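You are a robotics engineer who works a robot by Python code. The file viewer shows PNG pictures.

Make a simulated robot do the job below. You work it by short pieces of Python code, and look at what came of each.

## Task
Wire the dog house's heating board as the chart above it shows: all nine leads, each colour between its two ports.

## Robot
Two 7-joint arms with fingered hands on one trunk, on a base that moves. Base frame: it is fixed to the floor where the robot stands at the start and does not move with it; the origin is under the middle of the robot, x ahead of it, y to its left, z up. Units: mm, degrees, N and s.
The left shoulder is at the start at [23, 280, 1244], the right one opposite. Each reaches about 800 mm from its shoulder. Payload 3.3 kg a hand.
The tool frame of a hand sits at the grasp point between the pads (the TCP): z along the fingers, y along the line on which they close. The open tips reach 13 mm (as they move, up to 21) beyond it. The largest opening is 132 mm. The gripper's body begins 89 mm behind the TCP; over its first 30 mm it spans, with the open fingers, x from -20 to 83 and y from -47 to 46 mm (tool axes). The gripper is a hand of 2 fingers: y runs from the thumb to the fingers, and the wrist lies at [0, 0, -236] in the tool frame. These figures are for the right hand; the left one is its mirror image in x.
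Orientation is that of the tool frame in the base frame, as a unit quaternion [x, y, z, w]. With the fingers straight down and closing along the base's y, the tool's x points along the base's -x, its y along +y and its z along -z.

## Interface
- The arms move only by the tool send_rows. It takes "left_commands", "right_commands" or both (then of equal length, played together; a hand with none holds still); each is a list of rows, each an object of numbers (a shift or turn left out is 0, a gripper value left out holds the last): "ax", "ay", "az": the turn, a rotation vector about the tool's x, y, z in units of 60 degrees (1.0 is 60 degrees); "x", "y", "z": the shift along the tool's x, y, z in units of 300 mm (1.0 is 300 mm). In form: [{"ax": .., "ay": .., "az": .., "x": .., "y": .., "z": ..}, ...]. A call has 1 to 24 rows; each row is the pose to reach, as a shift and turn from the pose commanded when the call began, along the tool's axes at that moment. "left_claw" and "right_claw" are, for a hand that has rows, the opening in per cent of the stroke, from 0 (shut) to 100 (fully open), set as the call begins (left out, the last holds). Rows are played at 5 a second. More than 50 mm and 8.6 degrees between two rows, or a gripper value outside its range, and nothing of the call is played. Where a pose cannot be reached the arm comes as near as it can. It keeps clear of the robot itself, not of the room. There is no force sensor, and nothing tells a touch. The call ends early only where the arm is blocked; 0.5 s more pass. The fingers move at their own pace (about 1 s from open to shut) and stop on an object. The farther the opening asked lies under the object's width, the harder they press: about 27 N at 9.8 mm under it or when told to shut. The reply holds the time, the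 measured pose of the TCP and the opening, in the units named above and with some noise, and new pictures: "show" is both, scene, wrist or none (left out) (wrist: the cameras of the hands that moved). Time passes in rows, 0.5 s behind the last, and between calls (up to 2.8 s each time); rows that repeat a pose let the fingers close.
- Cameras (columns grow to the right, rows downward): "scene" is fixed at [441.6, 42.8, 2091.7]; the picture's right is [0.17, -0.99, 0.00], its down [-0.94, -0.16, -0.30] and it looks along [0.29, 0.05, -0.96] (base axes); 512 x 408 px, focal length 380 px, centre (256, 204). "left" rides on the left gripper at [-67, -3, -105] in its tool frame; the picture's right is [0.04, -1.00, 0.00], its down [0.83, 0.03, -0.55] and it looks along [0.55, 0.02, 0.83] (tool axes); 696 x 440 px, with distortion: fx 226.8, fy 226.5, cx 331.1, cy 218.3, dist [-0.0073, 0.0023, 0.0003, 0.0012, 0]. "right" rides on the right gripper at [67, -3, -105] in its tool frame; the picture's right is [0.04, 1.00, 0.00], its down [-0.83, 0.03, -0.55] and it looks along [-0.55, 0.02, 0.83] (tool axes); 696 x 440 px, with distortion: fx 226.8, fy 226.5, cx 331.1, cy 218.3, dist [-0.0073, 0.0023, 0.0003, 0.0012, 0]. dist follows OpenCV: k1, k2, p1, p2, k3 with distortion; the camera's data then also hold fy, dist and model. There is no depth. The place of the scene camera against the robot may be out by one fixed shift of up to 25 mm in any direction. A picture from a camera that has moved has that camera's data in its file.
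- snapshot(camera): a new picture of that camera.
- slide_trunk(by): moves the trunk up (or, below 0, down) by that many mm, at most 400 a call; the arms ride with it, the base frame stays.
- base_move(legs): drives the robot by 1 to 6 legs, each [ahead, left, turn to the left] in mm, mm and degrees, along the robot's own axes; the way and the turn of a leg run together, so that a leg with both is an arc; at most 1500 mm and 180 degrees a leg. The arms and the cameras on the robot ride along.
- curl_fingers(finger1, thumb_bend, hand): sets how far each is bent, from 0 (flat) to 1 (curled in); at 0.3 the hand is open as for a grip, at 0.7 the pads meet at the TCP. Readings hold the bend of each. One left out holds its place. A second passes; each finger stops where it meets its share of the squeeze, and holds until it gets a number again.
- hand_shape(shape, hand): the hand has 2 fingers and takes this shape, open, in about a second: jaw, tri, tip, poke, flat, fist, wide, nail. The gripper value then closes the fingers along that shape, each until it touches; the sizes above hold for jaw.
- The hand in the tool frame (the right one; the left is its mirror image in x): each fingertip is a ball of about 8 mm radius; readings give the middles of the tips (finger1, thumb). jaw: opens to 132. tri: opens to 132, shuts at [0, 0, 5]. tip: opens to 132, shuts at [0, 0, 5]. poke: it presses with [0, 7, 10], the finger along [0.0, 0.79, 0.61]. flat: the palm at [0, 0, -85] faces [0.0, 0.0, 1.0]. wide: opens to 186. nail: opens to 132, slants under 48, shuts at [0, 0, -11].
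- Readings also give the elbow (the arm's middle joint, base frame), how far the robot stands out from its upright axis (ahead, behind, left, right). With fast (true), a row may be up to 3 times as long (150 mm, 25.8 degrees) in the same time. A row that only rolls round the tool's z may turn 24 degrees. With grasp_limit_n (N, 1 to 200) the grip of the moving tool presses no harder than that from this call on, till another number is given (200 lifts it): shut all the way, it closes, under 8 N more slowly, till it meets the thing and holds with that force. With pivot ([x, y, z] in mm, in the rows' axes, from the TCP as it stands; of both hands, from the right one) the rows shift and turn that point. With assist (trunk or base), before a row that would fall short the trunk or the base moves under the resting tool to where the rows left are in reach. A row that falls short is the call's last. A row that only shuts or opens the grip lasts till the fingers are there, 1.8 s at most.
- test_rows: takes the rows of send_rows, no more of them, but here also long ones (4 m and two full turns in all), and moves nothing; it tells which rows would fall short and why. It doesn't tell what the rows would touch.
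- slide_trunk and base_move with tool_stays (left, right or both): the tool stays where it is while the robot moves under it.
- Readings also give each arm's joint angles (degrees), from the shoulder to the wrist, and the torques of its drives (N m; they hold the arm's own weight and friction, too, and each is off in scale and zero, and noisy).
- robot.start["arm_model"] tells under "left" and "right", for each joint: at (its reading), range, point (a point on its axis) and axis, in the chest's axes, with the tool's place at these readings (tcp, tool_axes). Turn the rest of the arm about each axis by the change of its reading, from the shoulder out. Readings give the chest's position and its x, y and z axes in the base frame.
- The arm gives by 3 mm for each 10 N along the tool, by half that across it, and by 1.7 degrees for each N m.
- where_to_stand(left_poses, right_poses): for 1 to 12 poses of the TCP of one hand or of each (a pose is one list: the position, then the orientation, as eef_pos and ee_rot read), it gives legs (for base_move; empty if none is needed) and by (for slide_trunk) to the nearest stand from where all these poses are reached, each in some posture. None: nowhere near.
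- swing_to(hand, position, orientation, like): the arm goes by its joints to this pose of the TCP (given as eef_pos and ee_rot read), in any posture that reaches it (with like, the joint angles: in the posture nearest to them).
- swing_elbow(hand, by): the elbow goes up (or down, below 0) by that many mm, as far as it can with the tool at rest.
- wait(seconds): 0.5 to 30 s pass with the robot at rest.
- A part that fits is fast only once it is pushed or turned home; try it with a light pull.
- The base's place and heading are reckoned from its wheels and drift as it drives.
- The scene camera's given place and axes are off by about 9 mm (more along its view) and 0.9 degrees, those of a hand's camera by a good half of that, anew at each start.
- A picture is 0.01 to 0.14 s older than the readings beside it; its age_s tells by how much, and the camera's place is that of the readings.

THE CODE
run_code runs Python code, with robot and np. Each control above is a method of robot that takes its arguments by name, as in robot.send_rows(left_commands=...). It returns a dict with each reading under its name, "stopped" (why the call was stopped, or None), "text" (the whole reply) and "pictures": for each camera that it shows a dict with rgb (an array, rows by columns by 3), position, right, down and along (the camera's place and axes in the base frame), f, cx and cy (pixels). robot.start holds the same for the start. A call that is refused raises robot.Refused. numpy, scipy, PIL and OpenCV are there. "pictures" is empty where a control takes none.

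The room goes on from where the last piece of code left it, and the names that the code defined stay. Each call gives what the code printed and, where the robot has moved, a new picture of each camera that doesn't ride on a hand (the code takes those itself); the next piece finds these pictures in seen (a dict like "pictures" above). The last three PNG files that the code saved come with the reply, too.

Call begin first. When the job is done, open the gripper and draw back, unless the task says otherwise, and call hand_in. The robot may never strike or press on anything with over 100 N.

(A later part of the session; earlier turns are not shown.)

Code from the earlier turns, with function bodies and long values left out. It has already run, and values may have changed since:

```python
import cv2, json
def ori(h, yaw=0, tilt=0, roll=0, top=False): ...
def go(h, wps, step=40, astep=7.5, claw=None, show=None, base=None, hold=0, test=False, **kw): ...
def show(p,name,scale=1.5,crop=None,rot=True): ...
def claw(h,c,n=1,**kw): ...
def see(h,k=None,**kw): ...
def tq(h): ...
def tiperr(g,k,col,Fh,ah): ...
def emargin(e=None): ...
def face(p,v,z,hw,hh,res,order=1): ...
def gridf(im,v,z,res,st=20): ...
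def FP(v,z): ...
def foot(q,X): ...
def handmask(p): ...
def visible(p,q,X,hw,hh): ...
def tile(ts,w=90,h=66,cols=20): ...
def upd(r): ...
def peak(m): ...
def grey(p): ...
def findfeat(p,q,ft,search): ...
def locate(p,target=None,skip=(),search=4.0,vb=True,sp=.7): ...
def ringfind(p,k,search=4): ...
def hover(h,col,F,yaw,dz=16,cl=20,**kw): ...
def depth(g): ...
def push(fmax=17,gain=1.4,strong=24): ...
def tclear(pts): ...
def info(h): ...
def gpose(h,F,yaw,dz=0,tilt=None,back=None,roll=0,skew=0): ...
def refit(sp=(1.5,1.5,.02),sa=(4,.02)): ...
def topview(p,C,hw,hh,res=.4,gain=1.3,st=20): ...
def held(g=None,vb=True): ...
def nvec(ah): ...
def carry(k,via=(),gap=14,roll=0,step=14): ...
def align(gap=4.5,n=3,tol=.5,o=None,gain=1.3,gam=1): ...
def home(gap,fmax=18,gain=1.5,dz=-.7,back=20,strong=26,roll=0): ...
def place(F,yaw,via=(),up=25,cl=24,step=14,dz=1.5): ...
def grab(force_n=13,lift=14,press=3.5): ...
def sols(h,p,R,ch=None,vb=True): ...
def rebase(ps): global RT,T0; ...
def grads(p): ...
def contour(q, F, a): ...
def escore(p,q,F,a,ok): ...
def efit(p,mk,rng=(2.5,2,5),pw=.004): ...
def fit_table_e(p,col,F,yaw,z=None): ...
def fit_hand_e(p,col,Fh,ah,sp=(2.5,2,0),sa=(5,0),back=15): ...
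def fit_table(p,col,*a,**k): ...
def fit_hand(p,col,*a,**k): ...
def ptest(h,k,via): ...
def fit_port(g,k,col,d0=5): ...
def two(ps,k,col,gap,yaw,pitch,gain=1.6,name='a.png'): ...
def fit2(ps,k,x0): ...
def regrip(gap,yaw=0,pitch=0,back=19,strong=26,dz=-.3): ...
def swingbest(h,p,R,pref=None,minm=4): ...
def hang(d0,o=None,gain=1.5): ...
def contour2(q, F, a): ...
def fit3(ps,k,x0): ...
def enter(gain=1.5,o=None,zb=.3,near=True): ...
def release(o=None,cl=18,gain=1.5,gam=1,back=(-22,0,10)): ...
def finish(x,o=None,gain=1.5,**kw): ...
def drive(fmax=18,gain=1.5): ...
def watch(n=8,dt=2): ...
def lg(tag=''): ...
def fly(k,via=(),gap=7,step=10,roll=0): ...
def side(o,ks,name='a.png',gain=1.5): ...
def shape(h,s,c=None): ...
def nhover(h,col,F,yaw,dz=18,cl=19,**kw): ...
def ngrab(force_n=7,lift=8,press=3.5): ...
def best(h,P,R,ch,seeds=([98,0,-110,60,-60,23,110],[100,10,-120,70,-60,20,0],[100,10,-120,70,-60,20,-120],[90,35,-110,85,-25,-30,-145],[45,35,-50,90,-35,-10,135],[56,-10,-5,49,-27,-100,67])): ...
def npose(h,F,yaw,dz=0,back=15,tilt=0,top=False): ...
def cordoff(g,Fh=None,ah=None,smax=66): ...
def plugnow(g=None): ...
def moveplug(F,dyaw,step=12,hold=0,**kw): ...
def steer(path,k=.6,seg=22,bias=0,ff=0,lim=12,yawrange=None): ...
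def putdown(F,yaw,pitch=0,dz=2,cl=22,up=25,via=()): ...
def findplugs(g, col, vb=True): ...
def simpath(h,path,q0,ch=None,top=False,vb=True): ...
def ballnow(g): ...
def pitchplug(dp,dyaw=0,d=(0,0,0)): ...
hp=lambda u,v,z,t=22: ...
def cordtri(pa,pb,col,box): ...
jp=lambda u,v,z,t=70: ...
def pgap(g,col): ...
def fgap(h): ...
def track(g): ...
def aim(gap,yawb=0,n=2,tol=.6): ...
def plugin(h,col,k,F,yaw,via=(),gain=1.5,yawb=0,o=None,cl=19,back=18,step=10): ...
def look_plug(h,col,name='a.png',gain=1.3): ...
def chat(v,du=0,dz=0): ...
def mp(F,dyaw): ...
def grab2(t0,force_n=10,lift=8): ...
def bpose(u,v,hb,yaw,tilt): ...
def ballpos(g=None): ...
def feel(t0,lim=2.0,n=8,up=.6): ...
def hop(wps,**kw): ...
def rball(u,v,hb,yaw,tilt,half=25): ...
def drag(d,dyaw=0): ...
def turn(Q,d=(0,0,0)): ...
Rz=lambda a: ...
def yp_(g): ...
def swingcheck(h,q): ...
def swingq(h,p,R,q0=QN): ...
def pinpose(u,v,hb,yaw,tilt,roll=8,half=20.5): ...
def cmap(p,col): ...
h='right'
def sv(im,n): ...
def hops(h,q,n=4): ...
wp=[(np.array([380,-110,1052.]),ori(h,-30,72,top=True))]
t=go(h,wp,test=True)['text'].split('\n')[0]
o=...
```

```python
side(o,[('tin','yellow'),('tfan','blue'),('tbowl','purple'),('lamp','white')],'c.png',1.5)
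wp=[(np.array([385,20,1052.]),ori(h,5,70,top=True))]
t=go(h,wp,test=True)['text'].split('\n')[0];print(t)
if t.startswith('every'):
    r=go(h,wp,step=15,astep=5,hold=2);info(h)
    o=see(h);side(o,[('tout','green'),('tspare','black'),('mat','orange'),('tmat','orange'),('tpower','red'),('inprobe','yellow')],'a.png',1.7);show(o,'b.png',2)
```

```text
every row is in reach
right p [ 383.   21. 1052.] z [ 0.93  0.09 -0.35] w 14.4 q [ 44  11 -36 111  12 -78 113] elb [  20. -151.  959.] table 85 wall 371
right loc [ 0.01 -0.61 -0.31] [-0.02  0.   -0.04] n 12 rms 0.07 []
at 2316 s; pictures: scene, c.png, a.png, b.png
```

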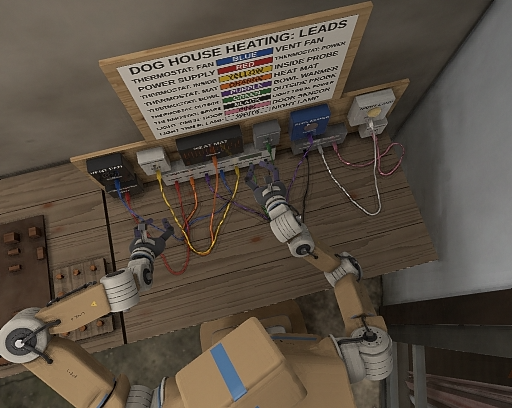

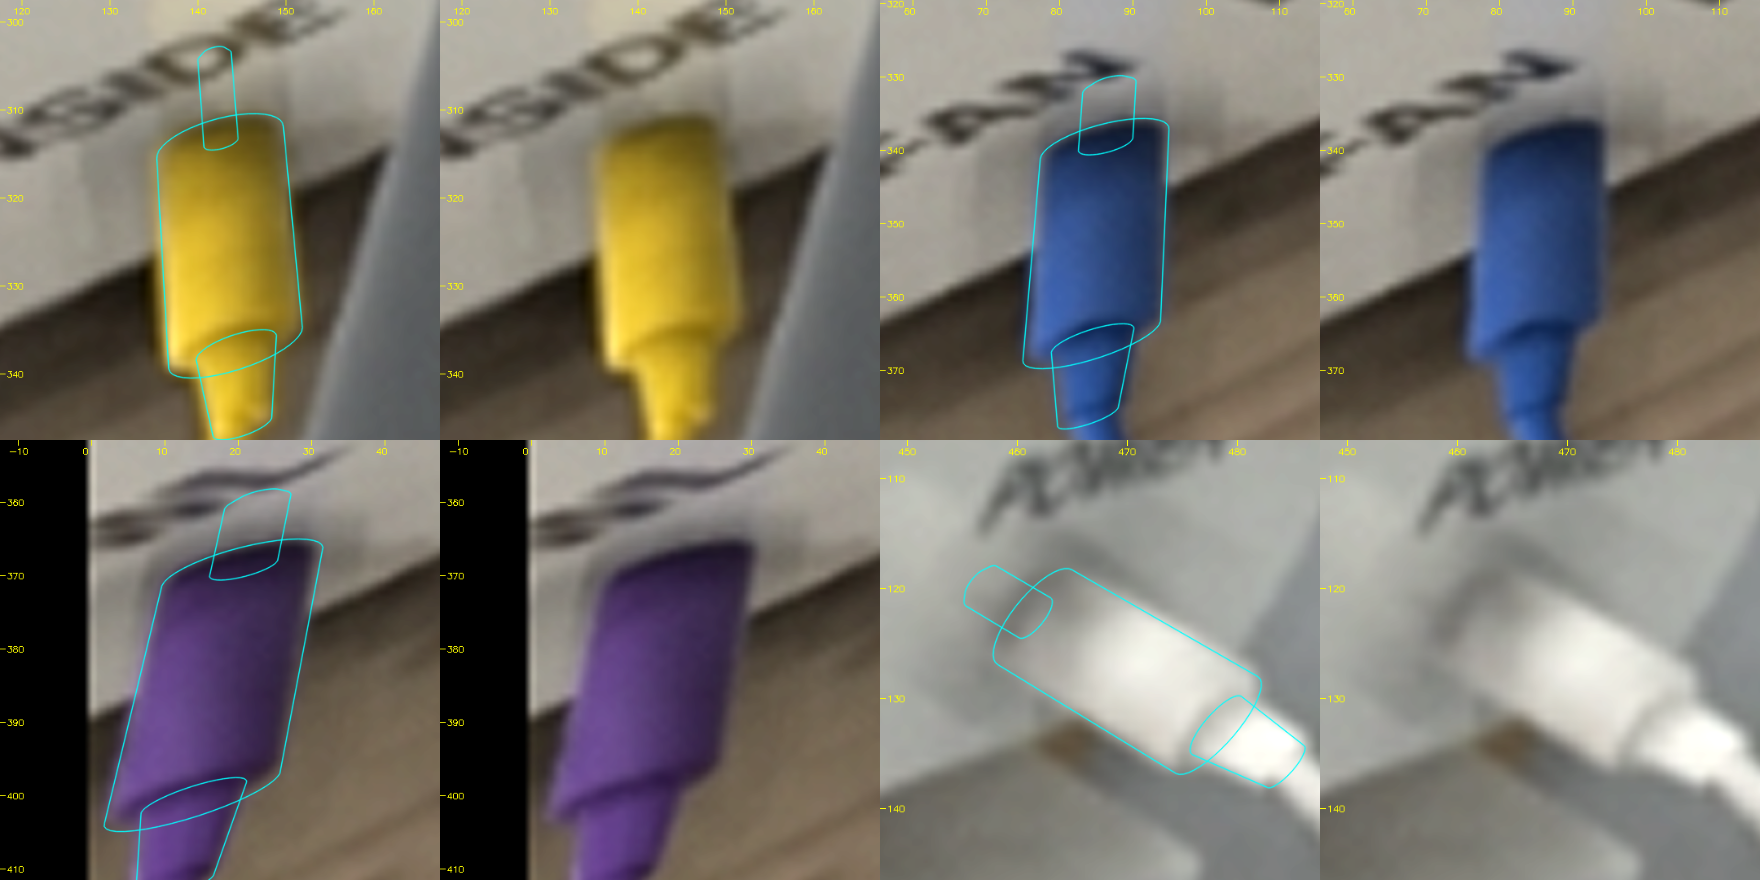

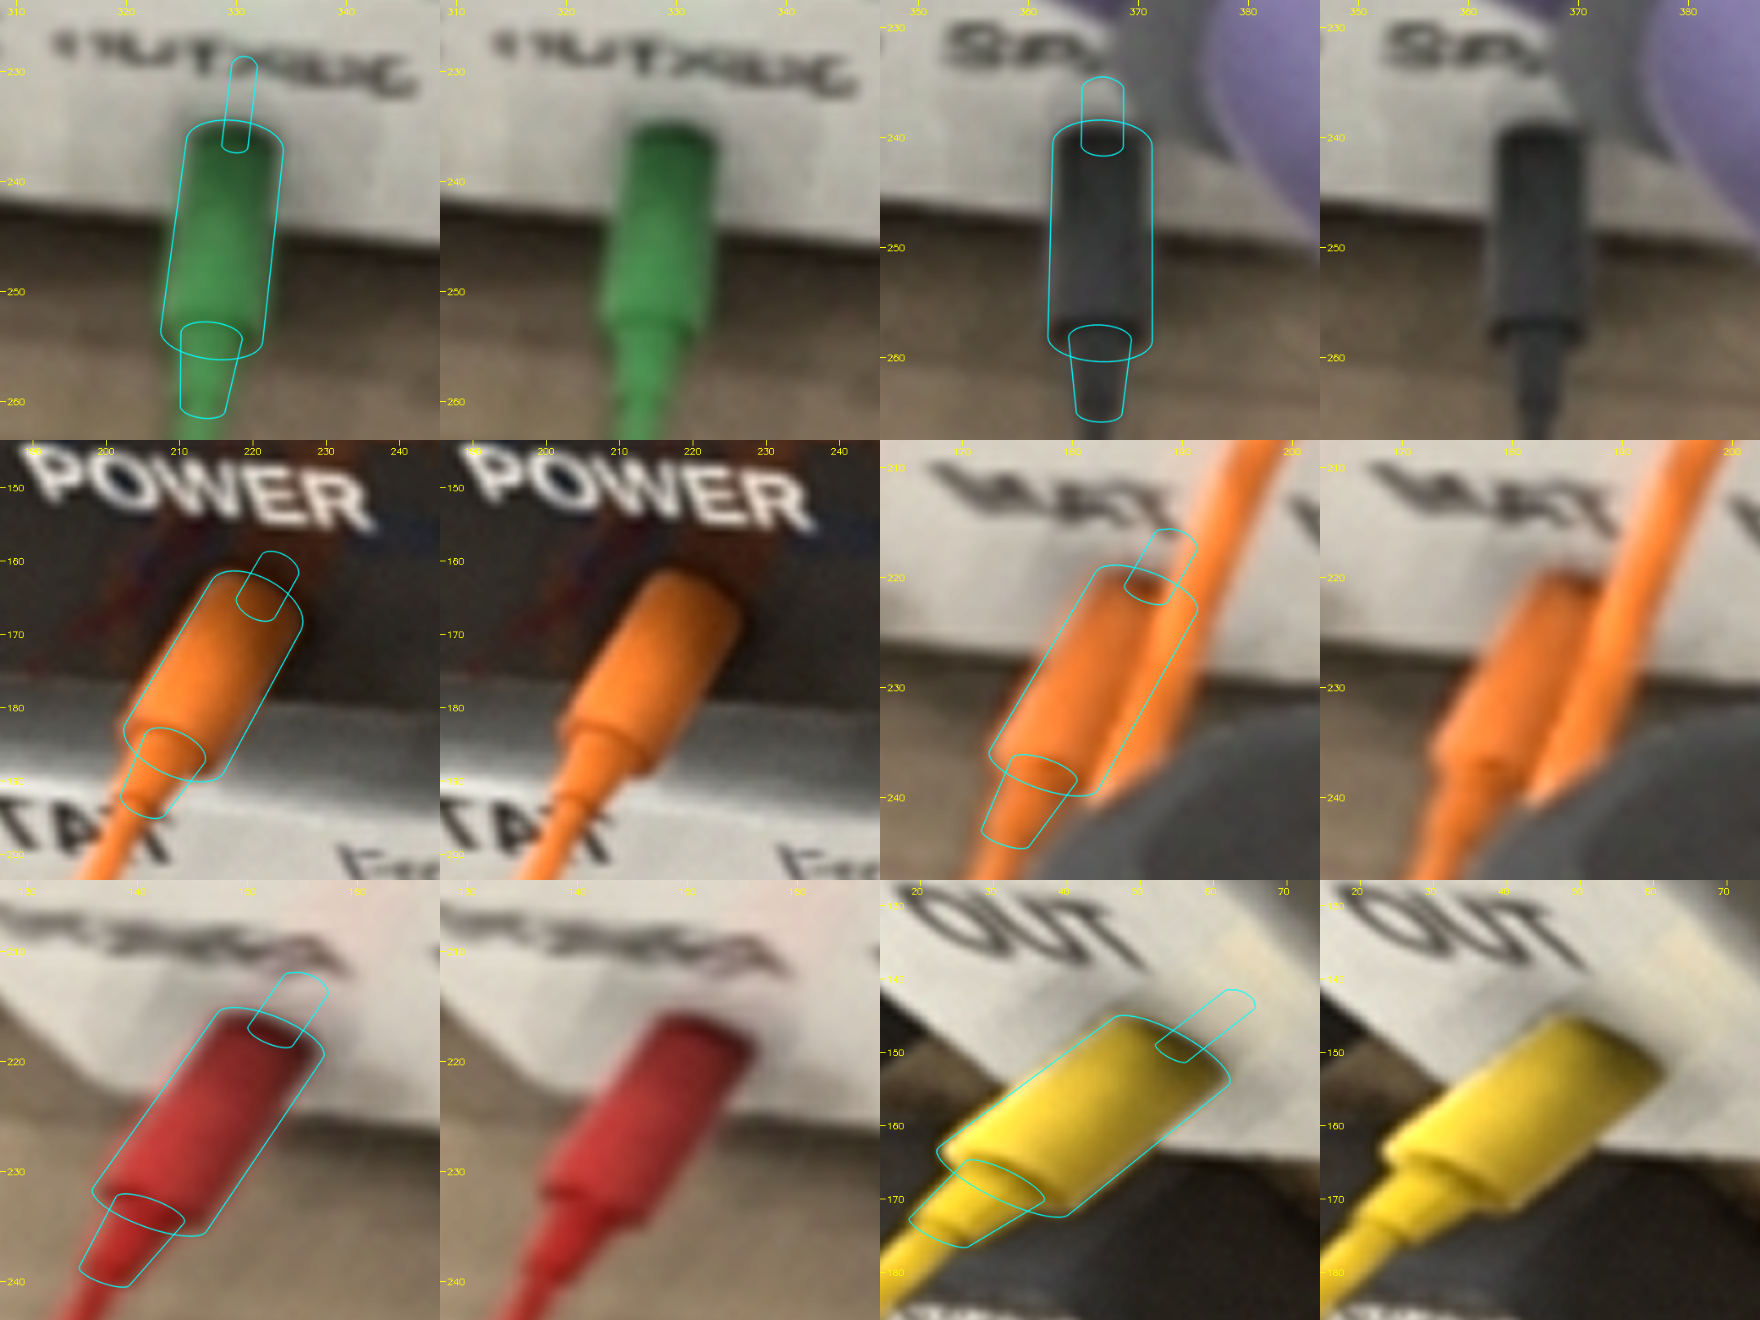

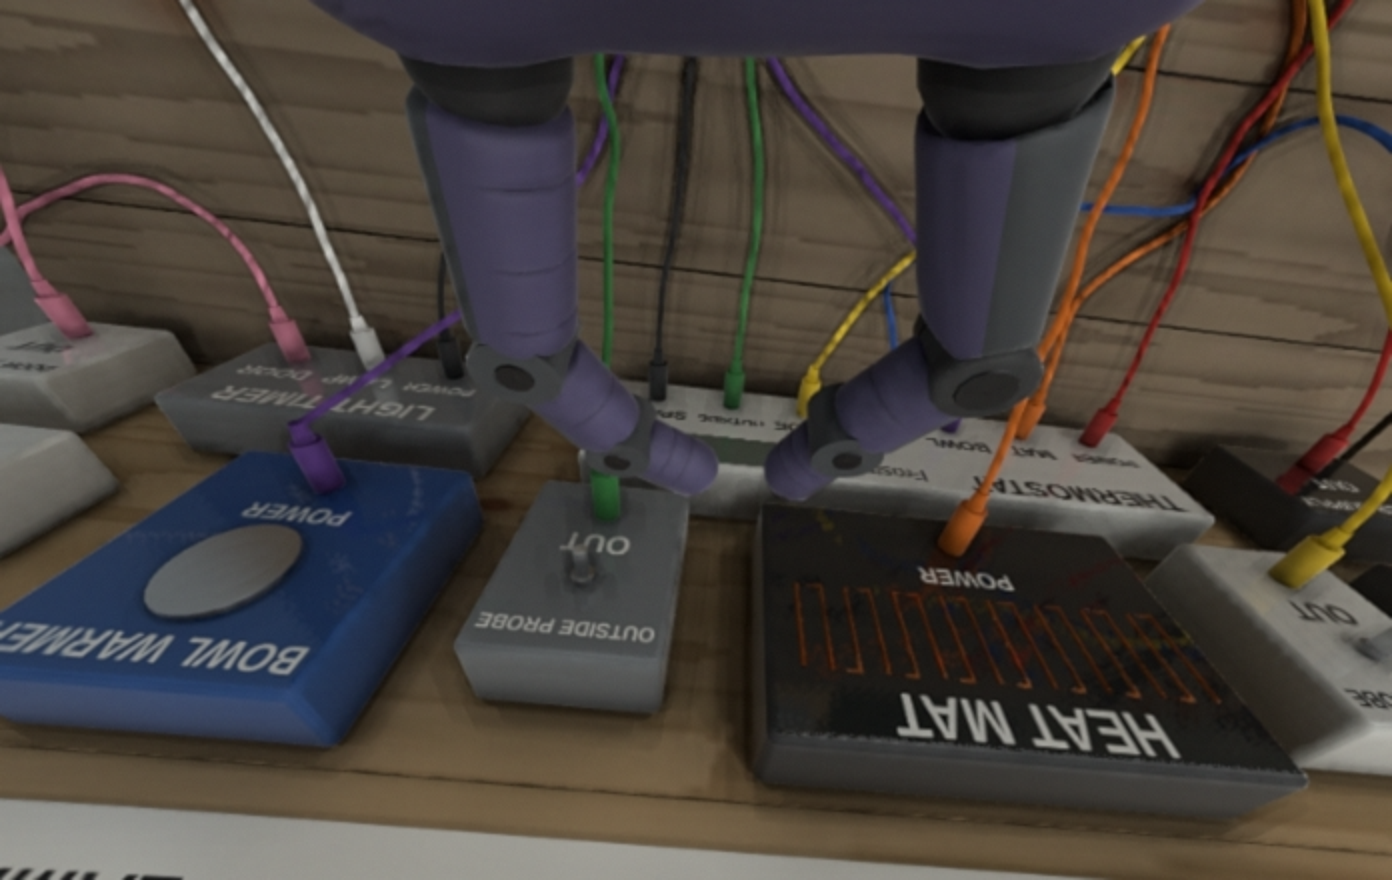

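```python
L='left'
wp=[(np.array([375,385,1052.]),ori(L,10,55,top=True))]
t=go(L,wp,test=True)['text'].split('\n')[0];print(t)
if t.startswith('every'):
    r=go(L,wp,step=15,astep=5,hold=2);info(L)
    o=see(L);side(o,[('fan','blue'),('psu','red'),('inprobe','yellow'),('tpower','red')],'a.png',1.7);show(o,'b.png',2)
s=robot.snapshot(camera='scene')['pictures']['scene']['rgb']
src=np.float32([[117,68],[362,13],[335,103],[158,141]]);dst=np.float32([[0,0],[1200,0],[1200,520],[0,520]])
sv(cv2.warpPerspective(s,cv2.getPerspectiveTransform(src,dst),(1200,520),flags=cv2.INTER_CUBIC),'c.png')
```

```text
every row is in reach
left p [ 373.  385. 1052.] z [ 0.81  0.14 -0.57] w 24.3 q [ 126   19 -117  103  -71  -28  -86] elb [  67.  522. 1305.] table 323 
left loc [ 0.75 -1.18 -0.14] [-0.02  0.   -0.05] n 15 rms 0.06 []
at 2318 s; pictures: scene, a.png, b.png, c.png
```

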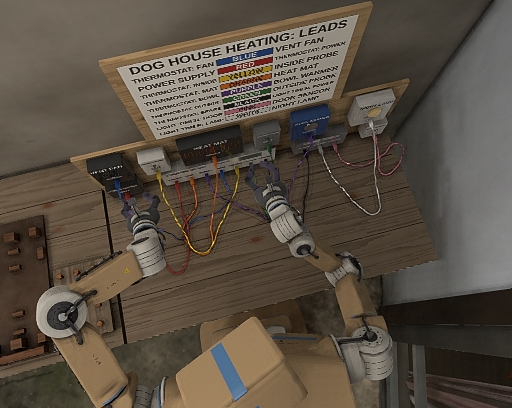

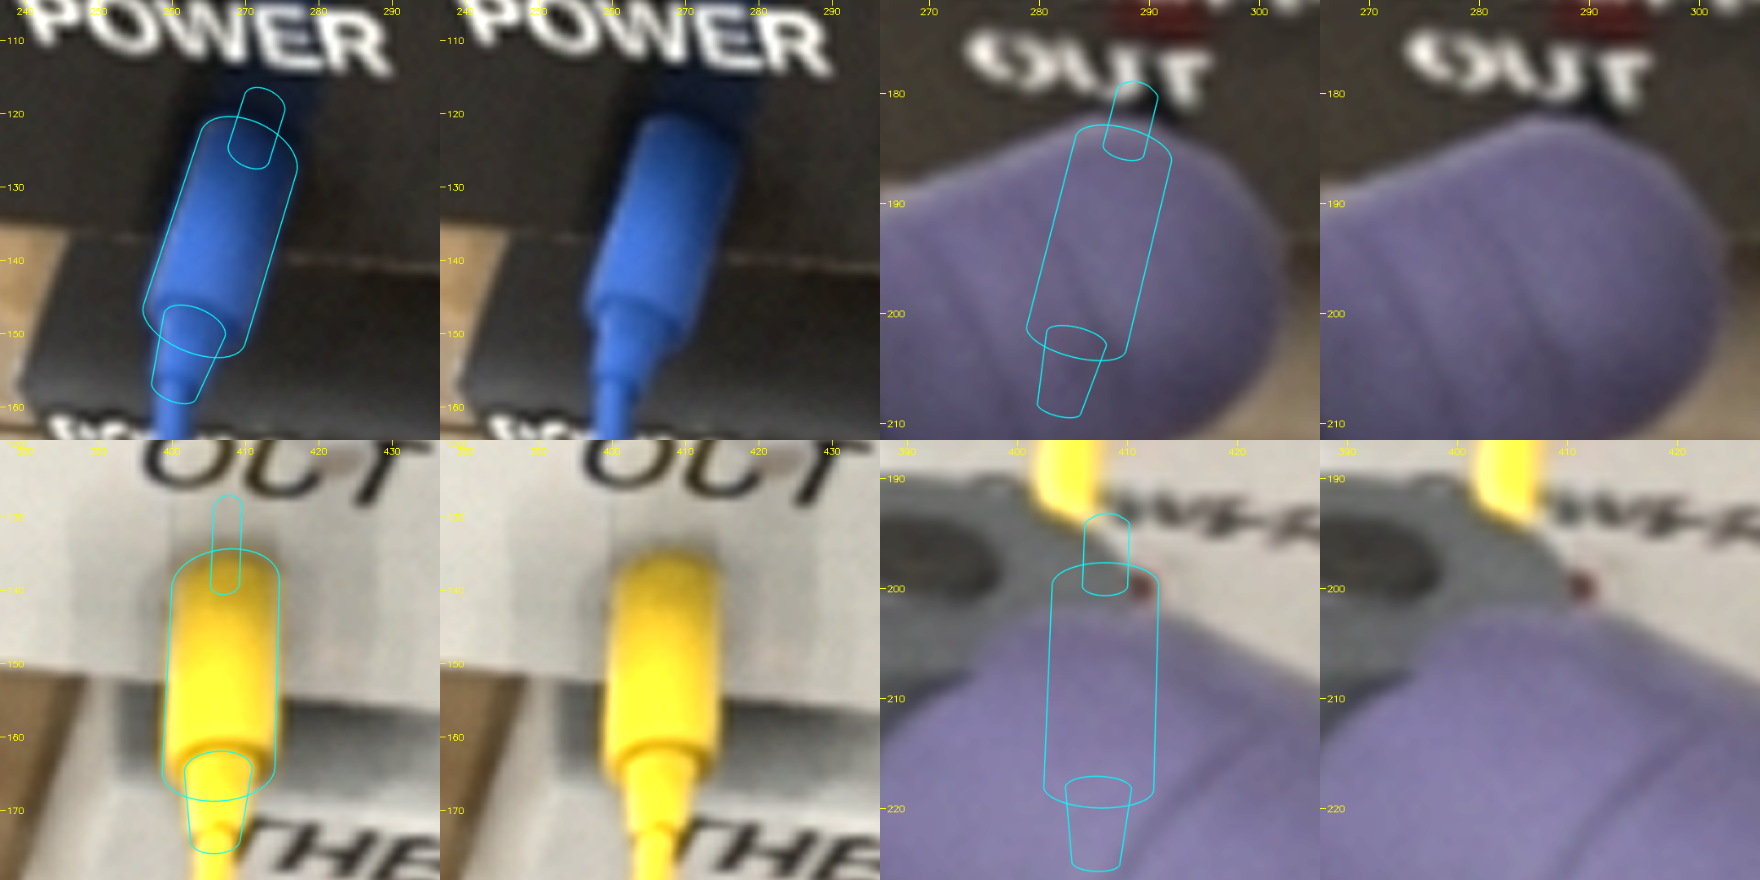

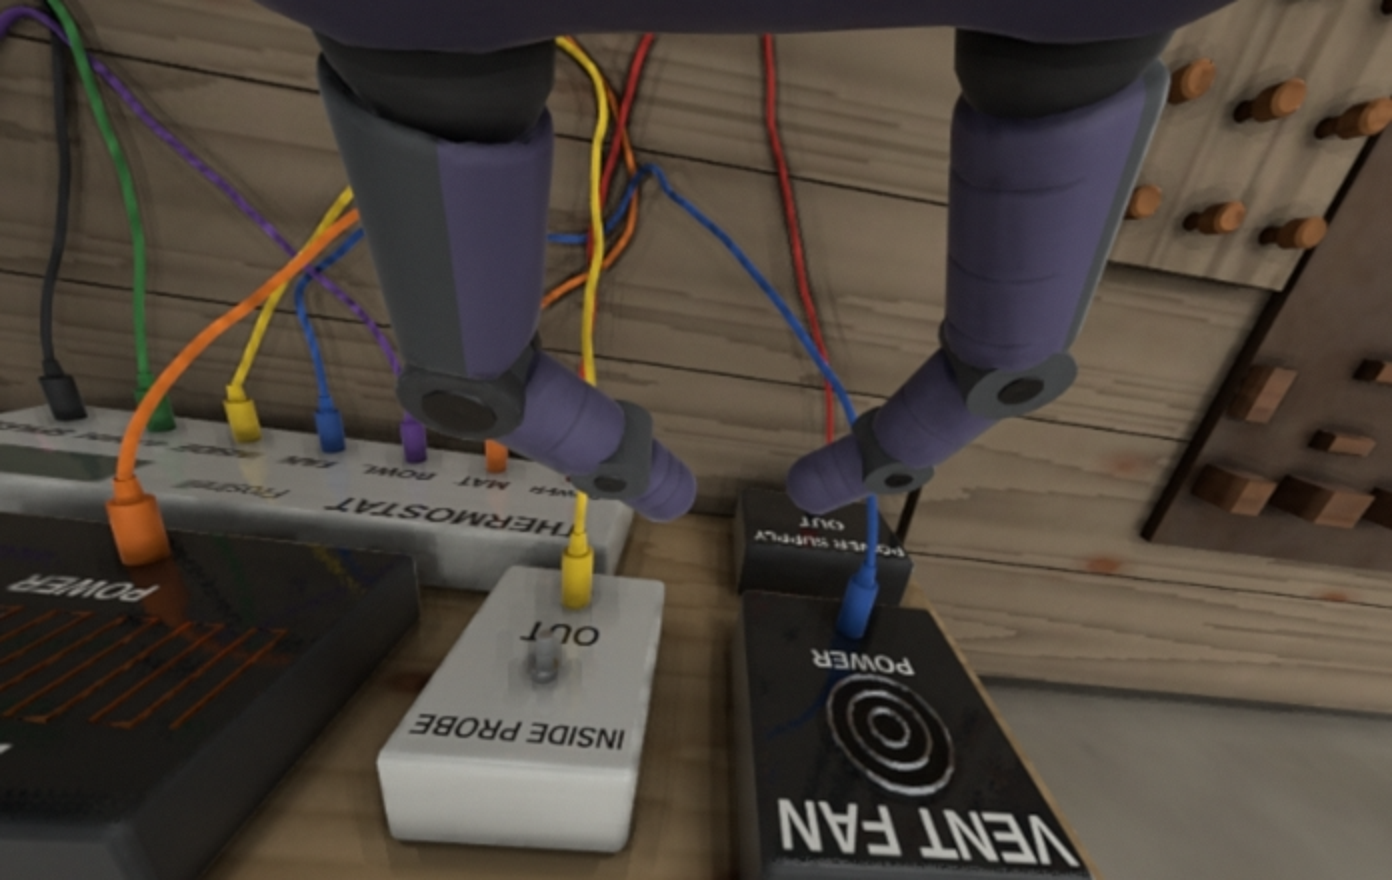

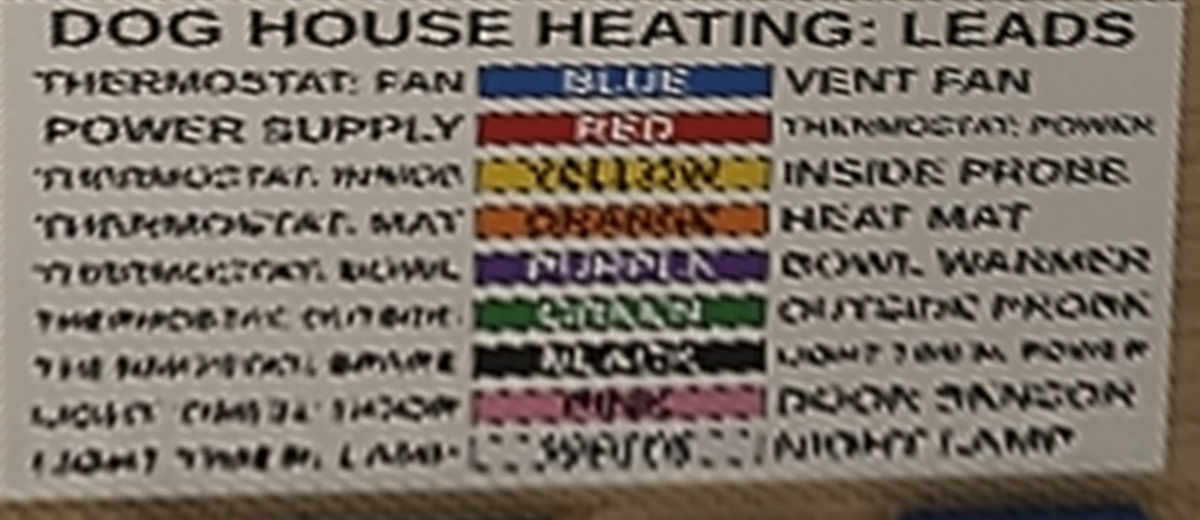

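```python
claw(L,70,5)
o=see(L);side(o,[('psu','red'),('fan','blue')],'a.png',1.7)
wl=[(np.array([250,360,1090.]),ori(L,0,45,top=True))]
wr=[(np.array([340,-60,1080.]),ori(h,0,72,top=True)),(np.array([270,-150,1080.]),ori(h,0,78,top=True))]
print(go(L,wl,test=True)['text'].split('\n')[0]);print(go(h,wr,test=True)['text'].split('\n')[0])
```

```text
left loc [ 0.79 -1.2  -0.1 ] [-0.04 -0.01 -0.03] n 13 rms 0.07 []
every row is in reach
every row is in reach
at 2324 s; pictures: scene, a.png
```

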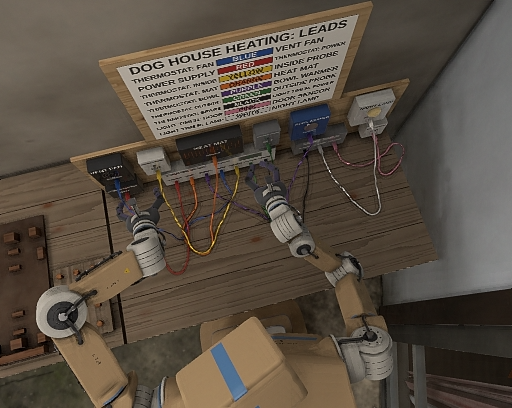

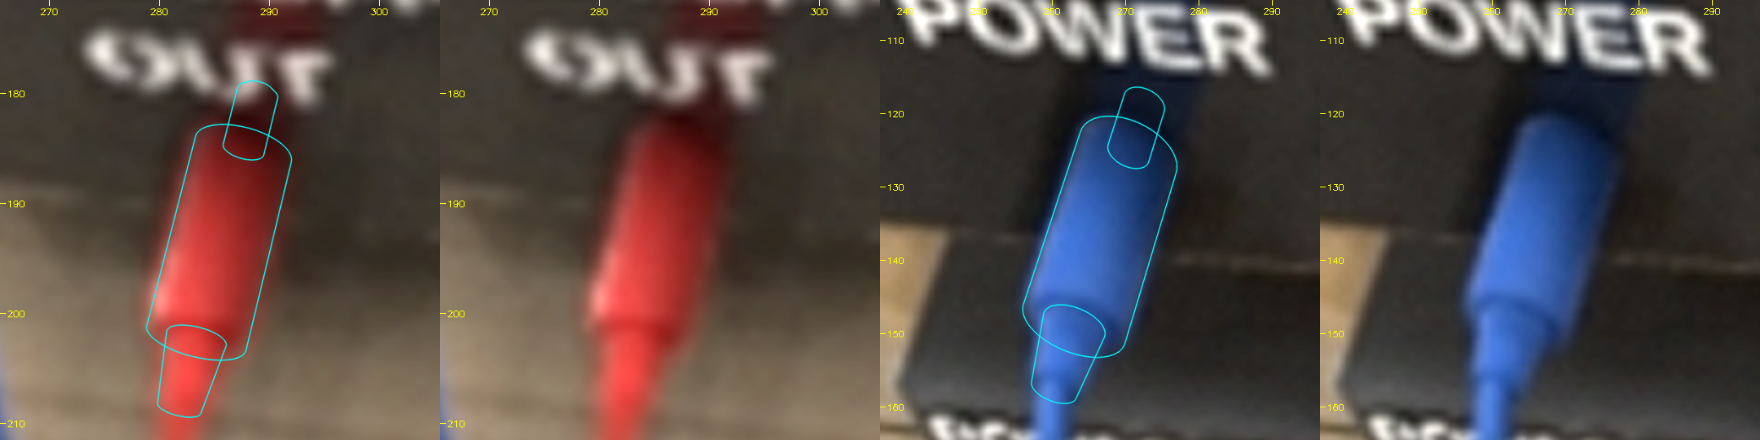

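```python
r=go(L,wl,step=18,astep=5,claw=80,hold=1);info(L)
r=go(h,wr,step=18,astep=5,hold=1);claw(h,80,5);info(h)
upd(robot.wait(seconds=3))
s=robot.snapshot(camera='scene')['pictures']['scene']['rgb']
sv(cv2.resize(s[70:300,60:440],None,fx=4,fy=4,interpolation=cv2.INTER_CUBIC)*1.2,'a.png')
s0=robot.start['pictures']['scene']['rgb']
sv(cv2.resize(np.hstack([s0,s]),None,fx=1.7,fy=1.7,interpolation=cv2.INTER_CUBIC)*1.2,'b.png')
```

```text
left p [ 251.  358. 1090.] z [ 0.71  0.01 -0.71] w 104.1 q [ 144   24 -112  127  -72   -6  -77] elb [   4.  544. 1373.] table 360 
right p [ 272. -150. 1081.] z [ 0.98 -0.   -0.2 ] w 103.2 q [ 26 -10   3 143  44 -87  36] elb [-48. -56. 907.] table 34 wall 439
at 2335 s; pictures: scene, a.png, b.png
```

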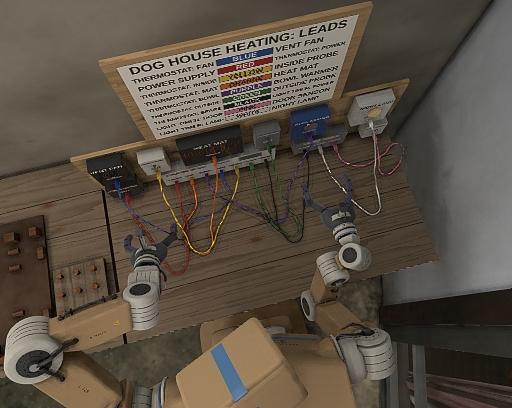

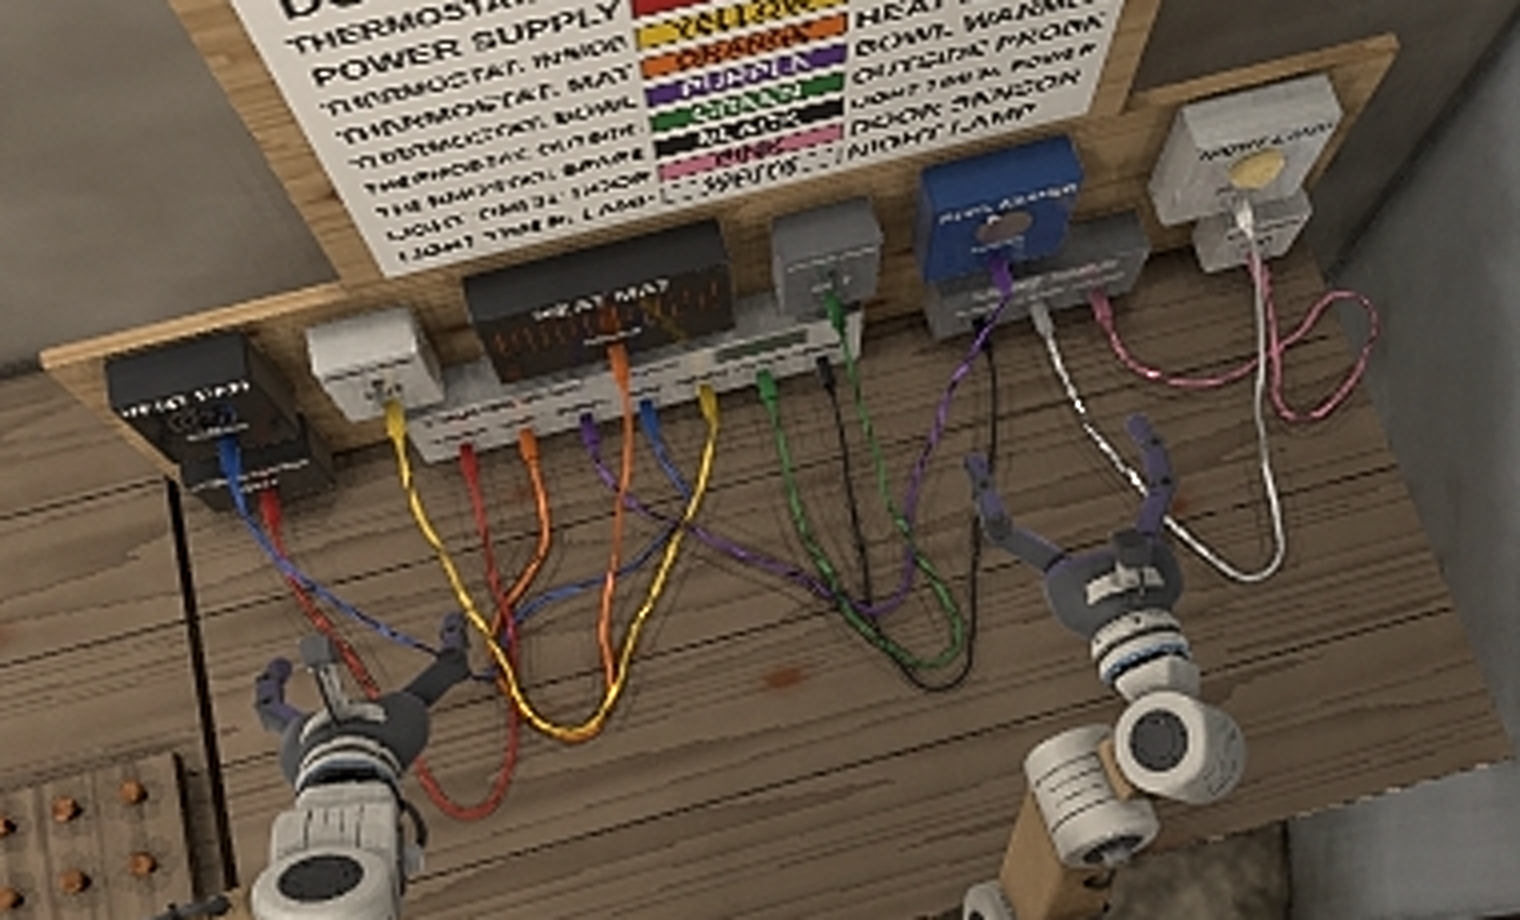

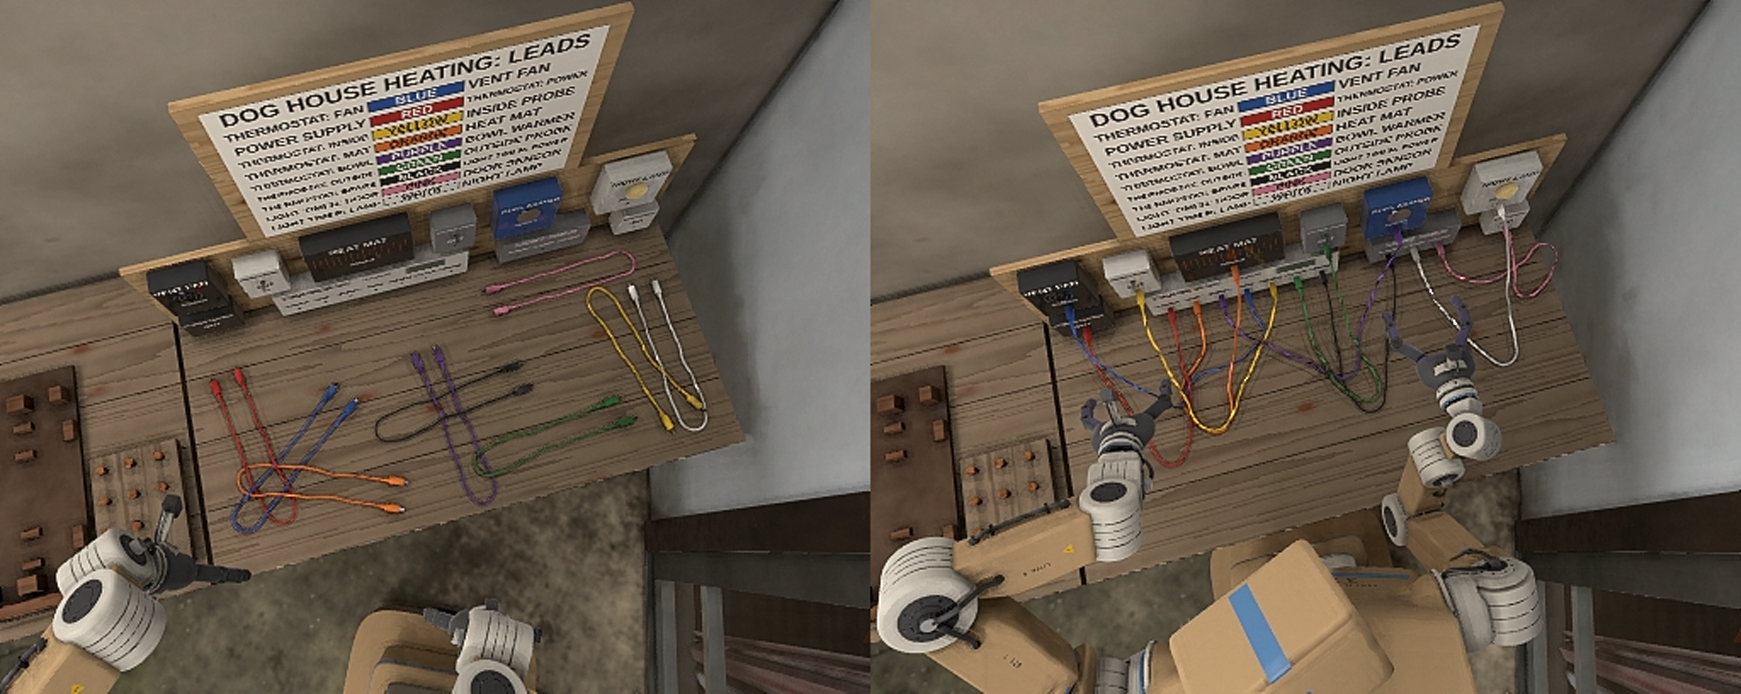

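Request:
hand_in()

```text
Handed in.
```

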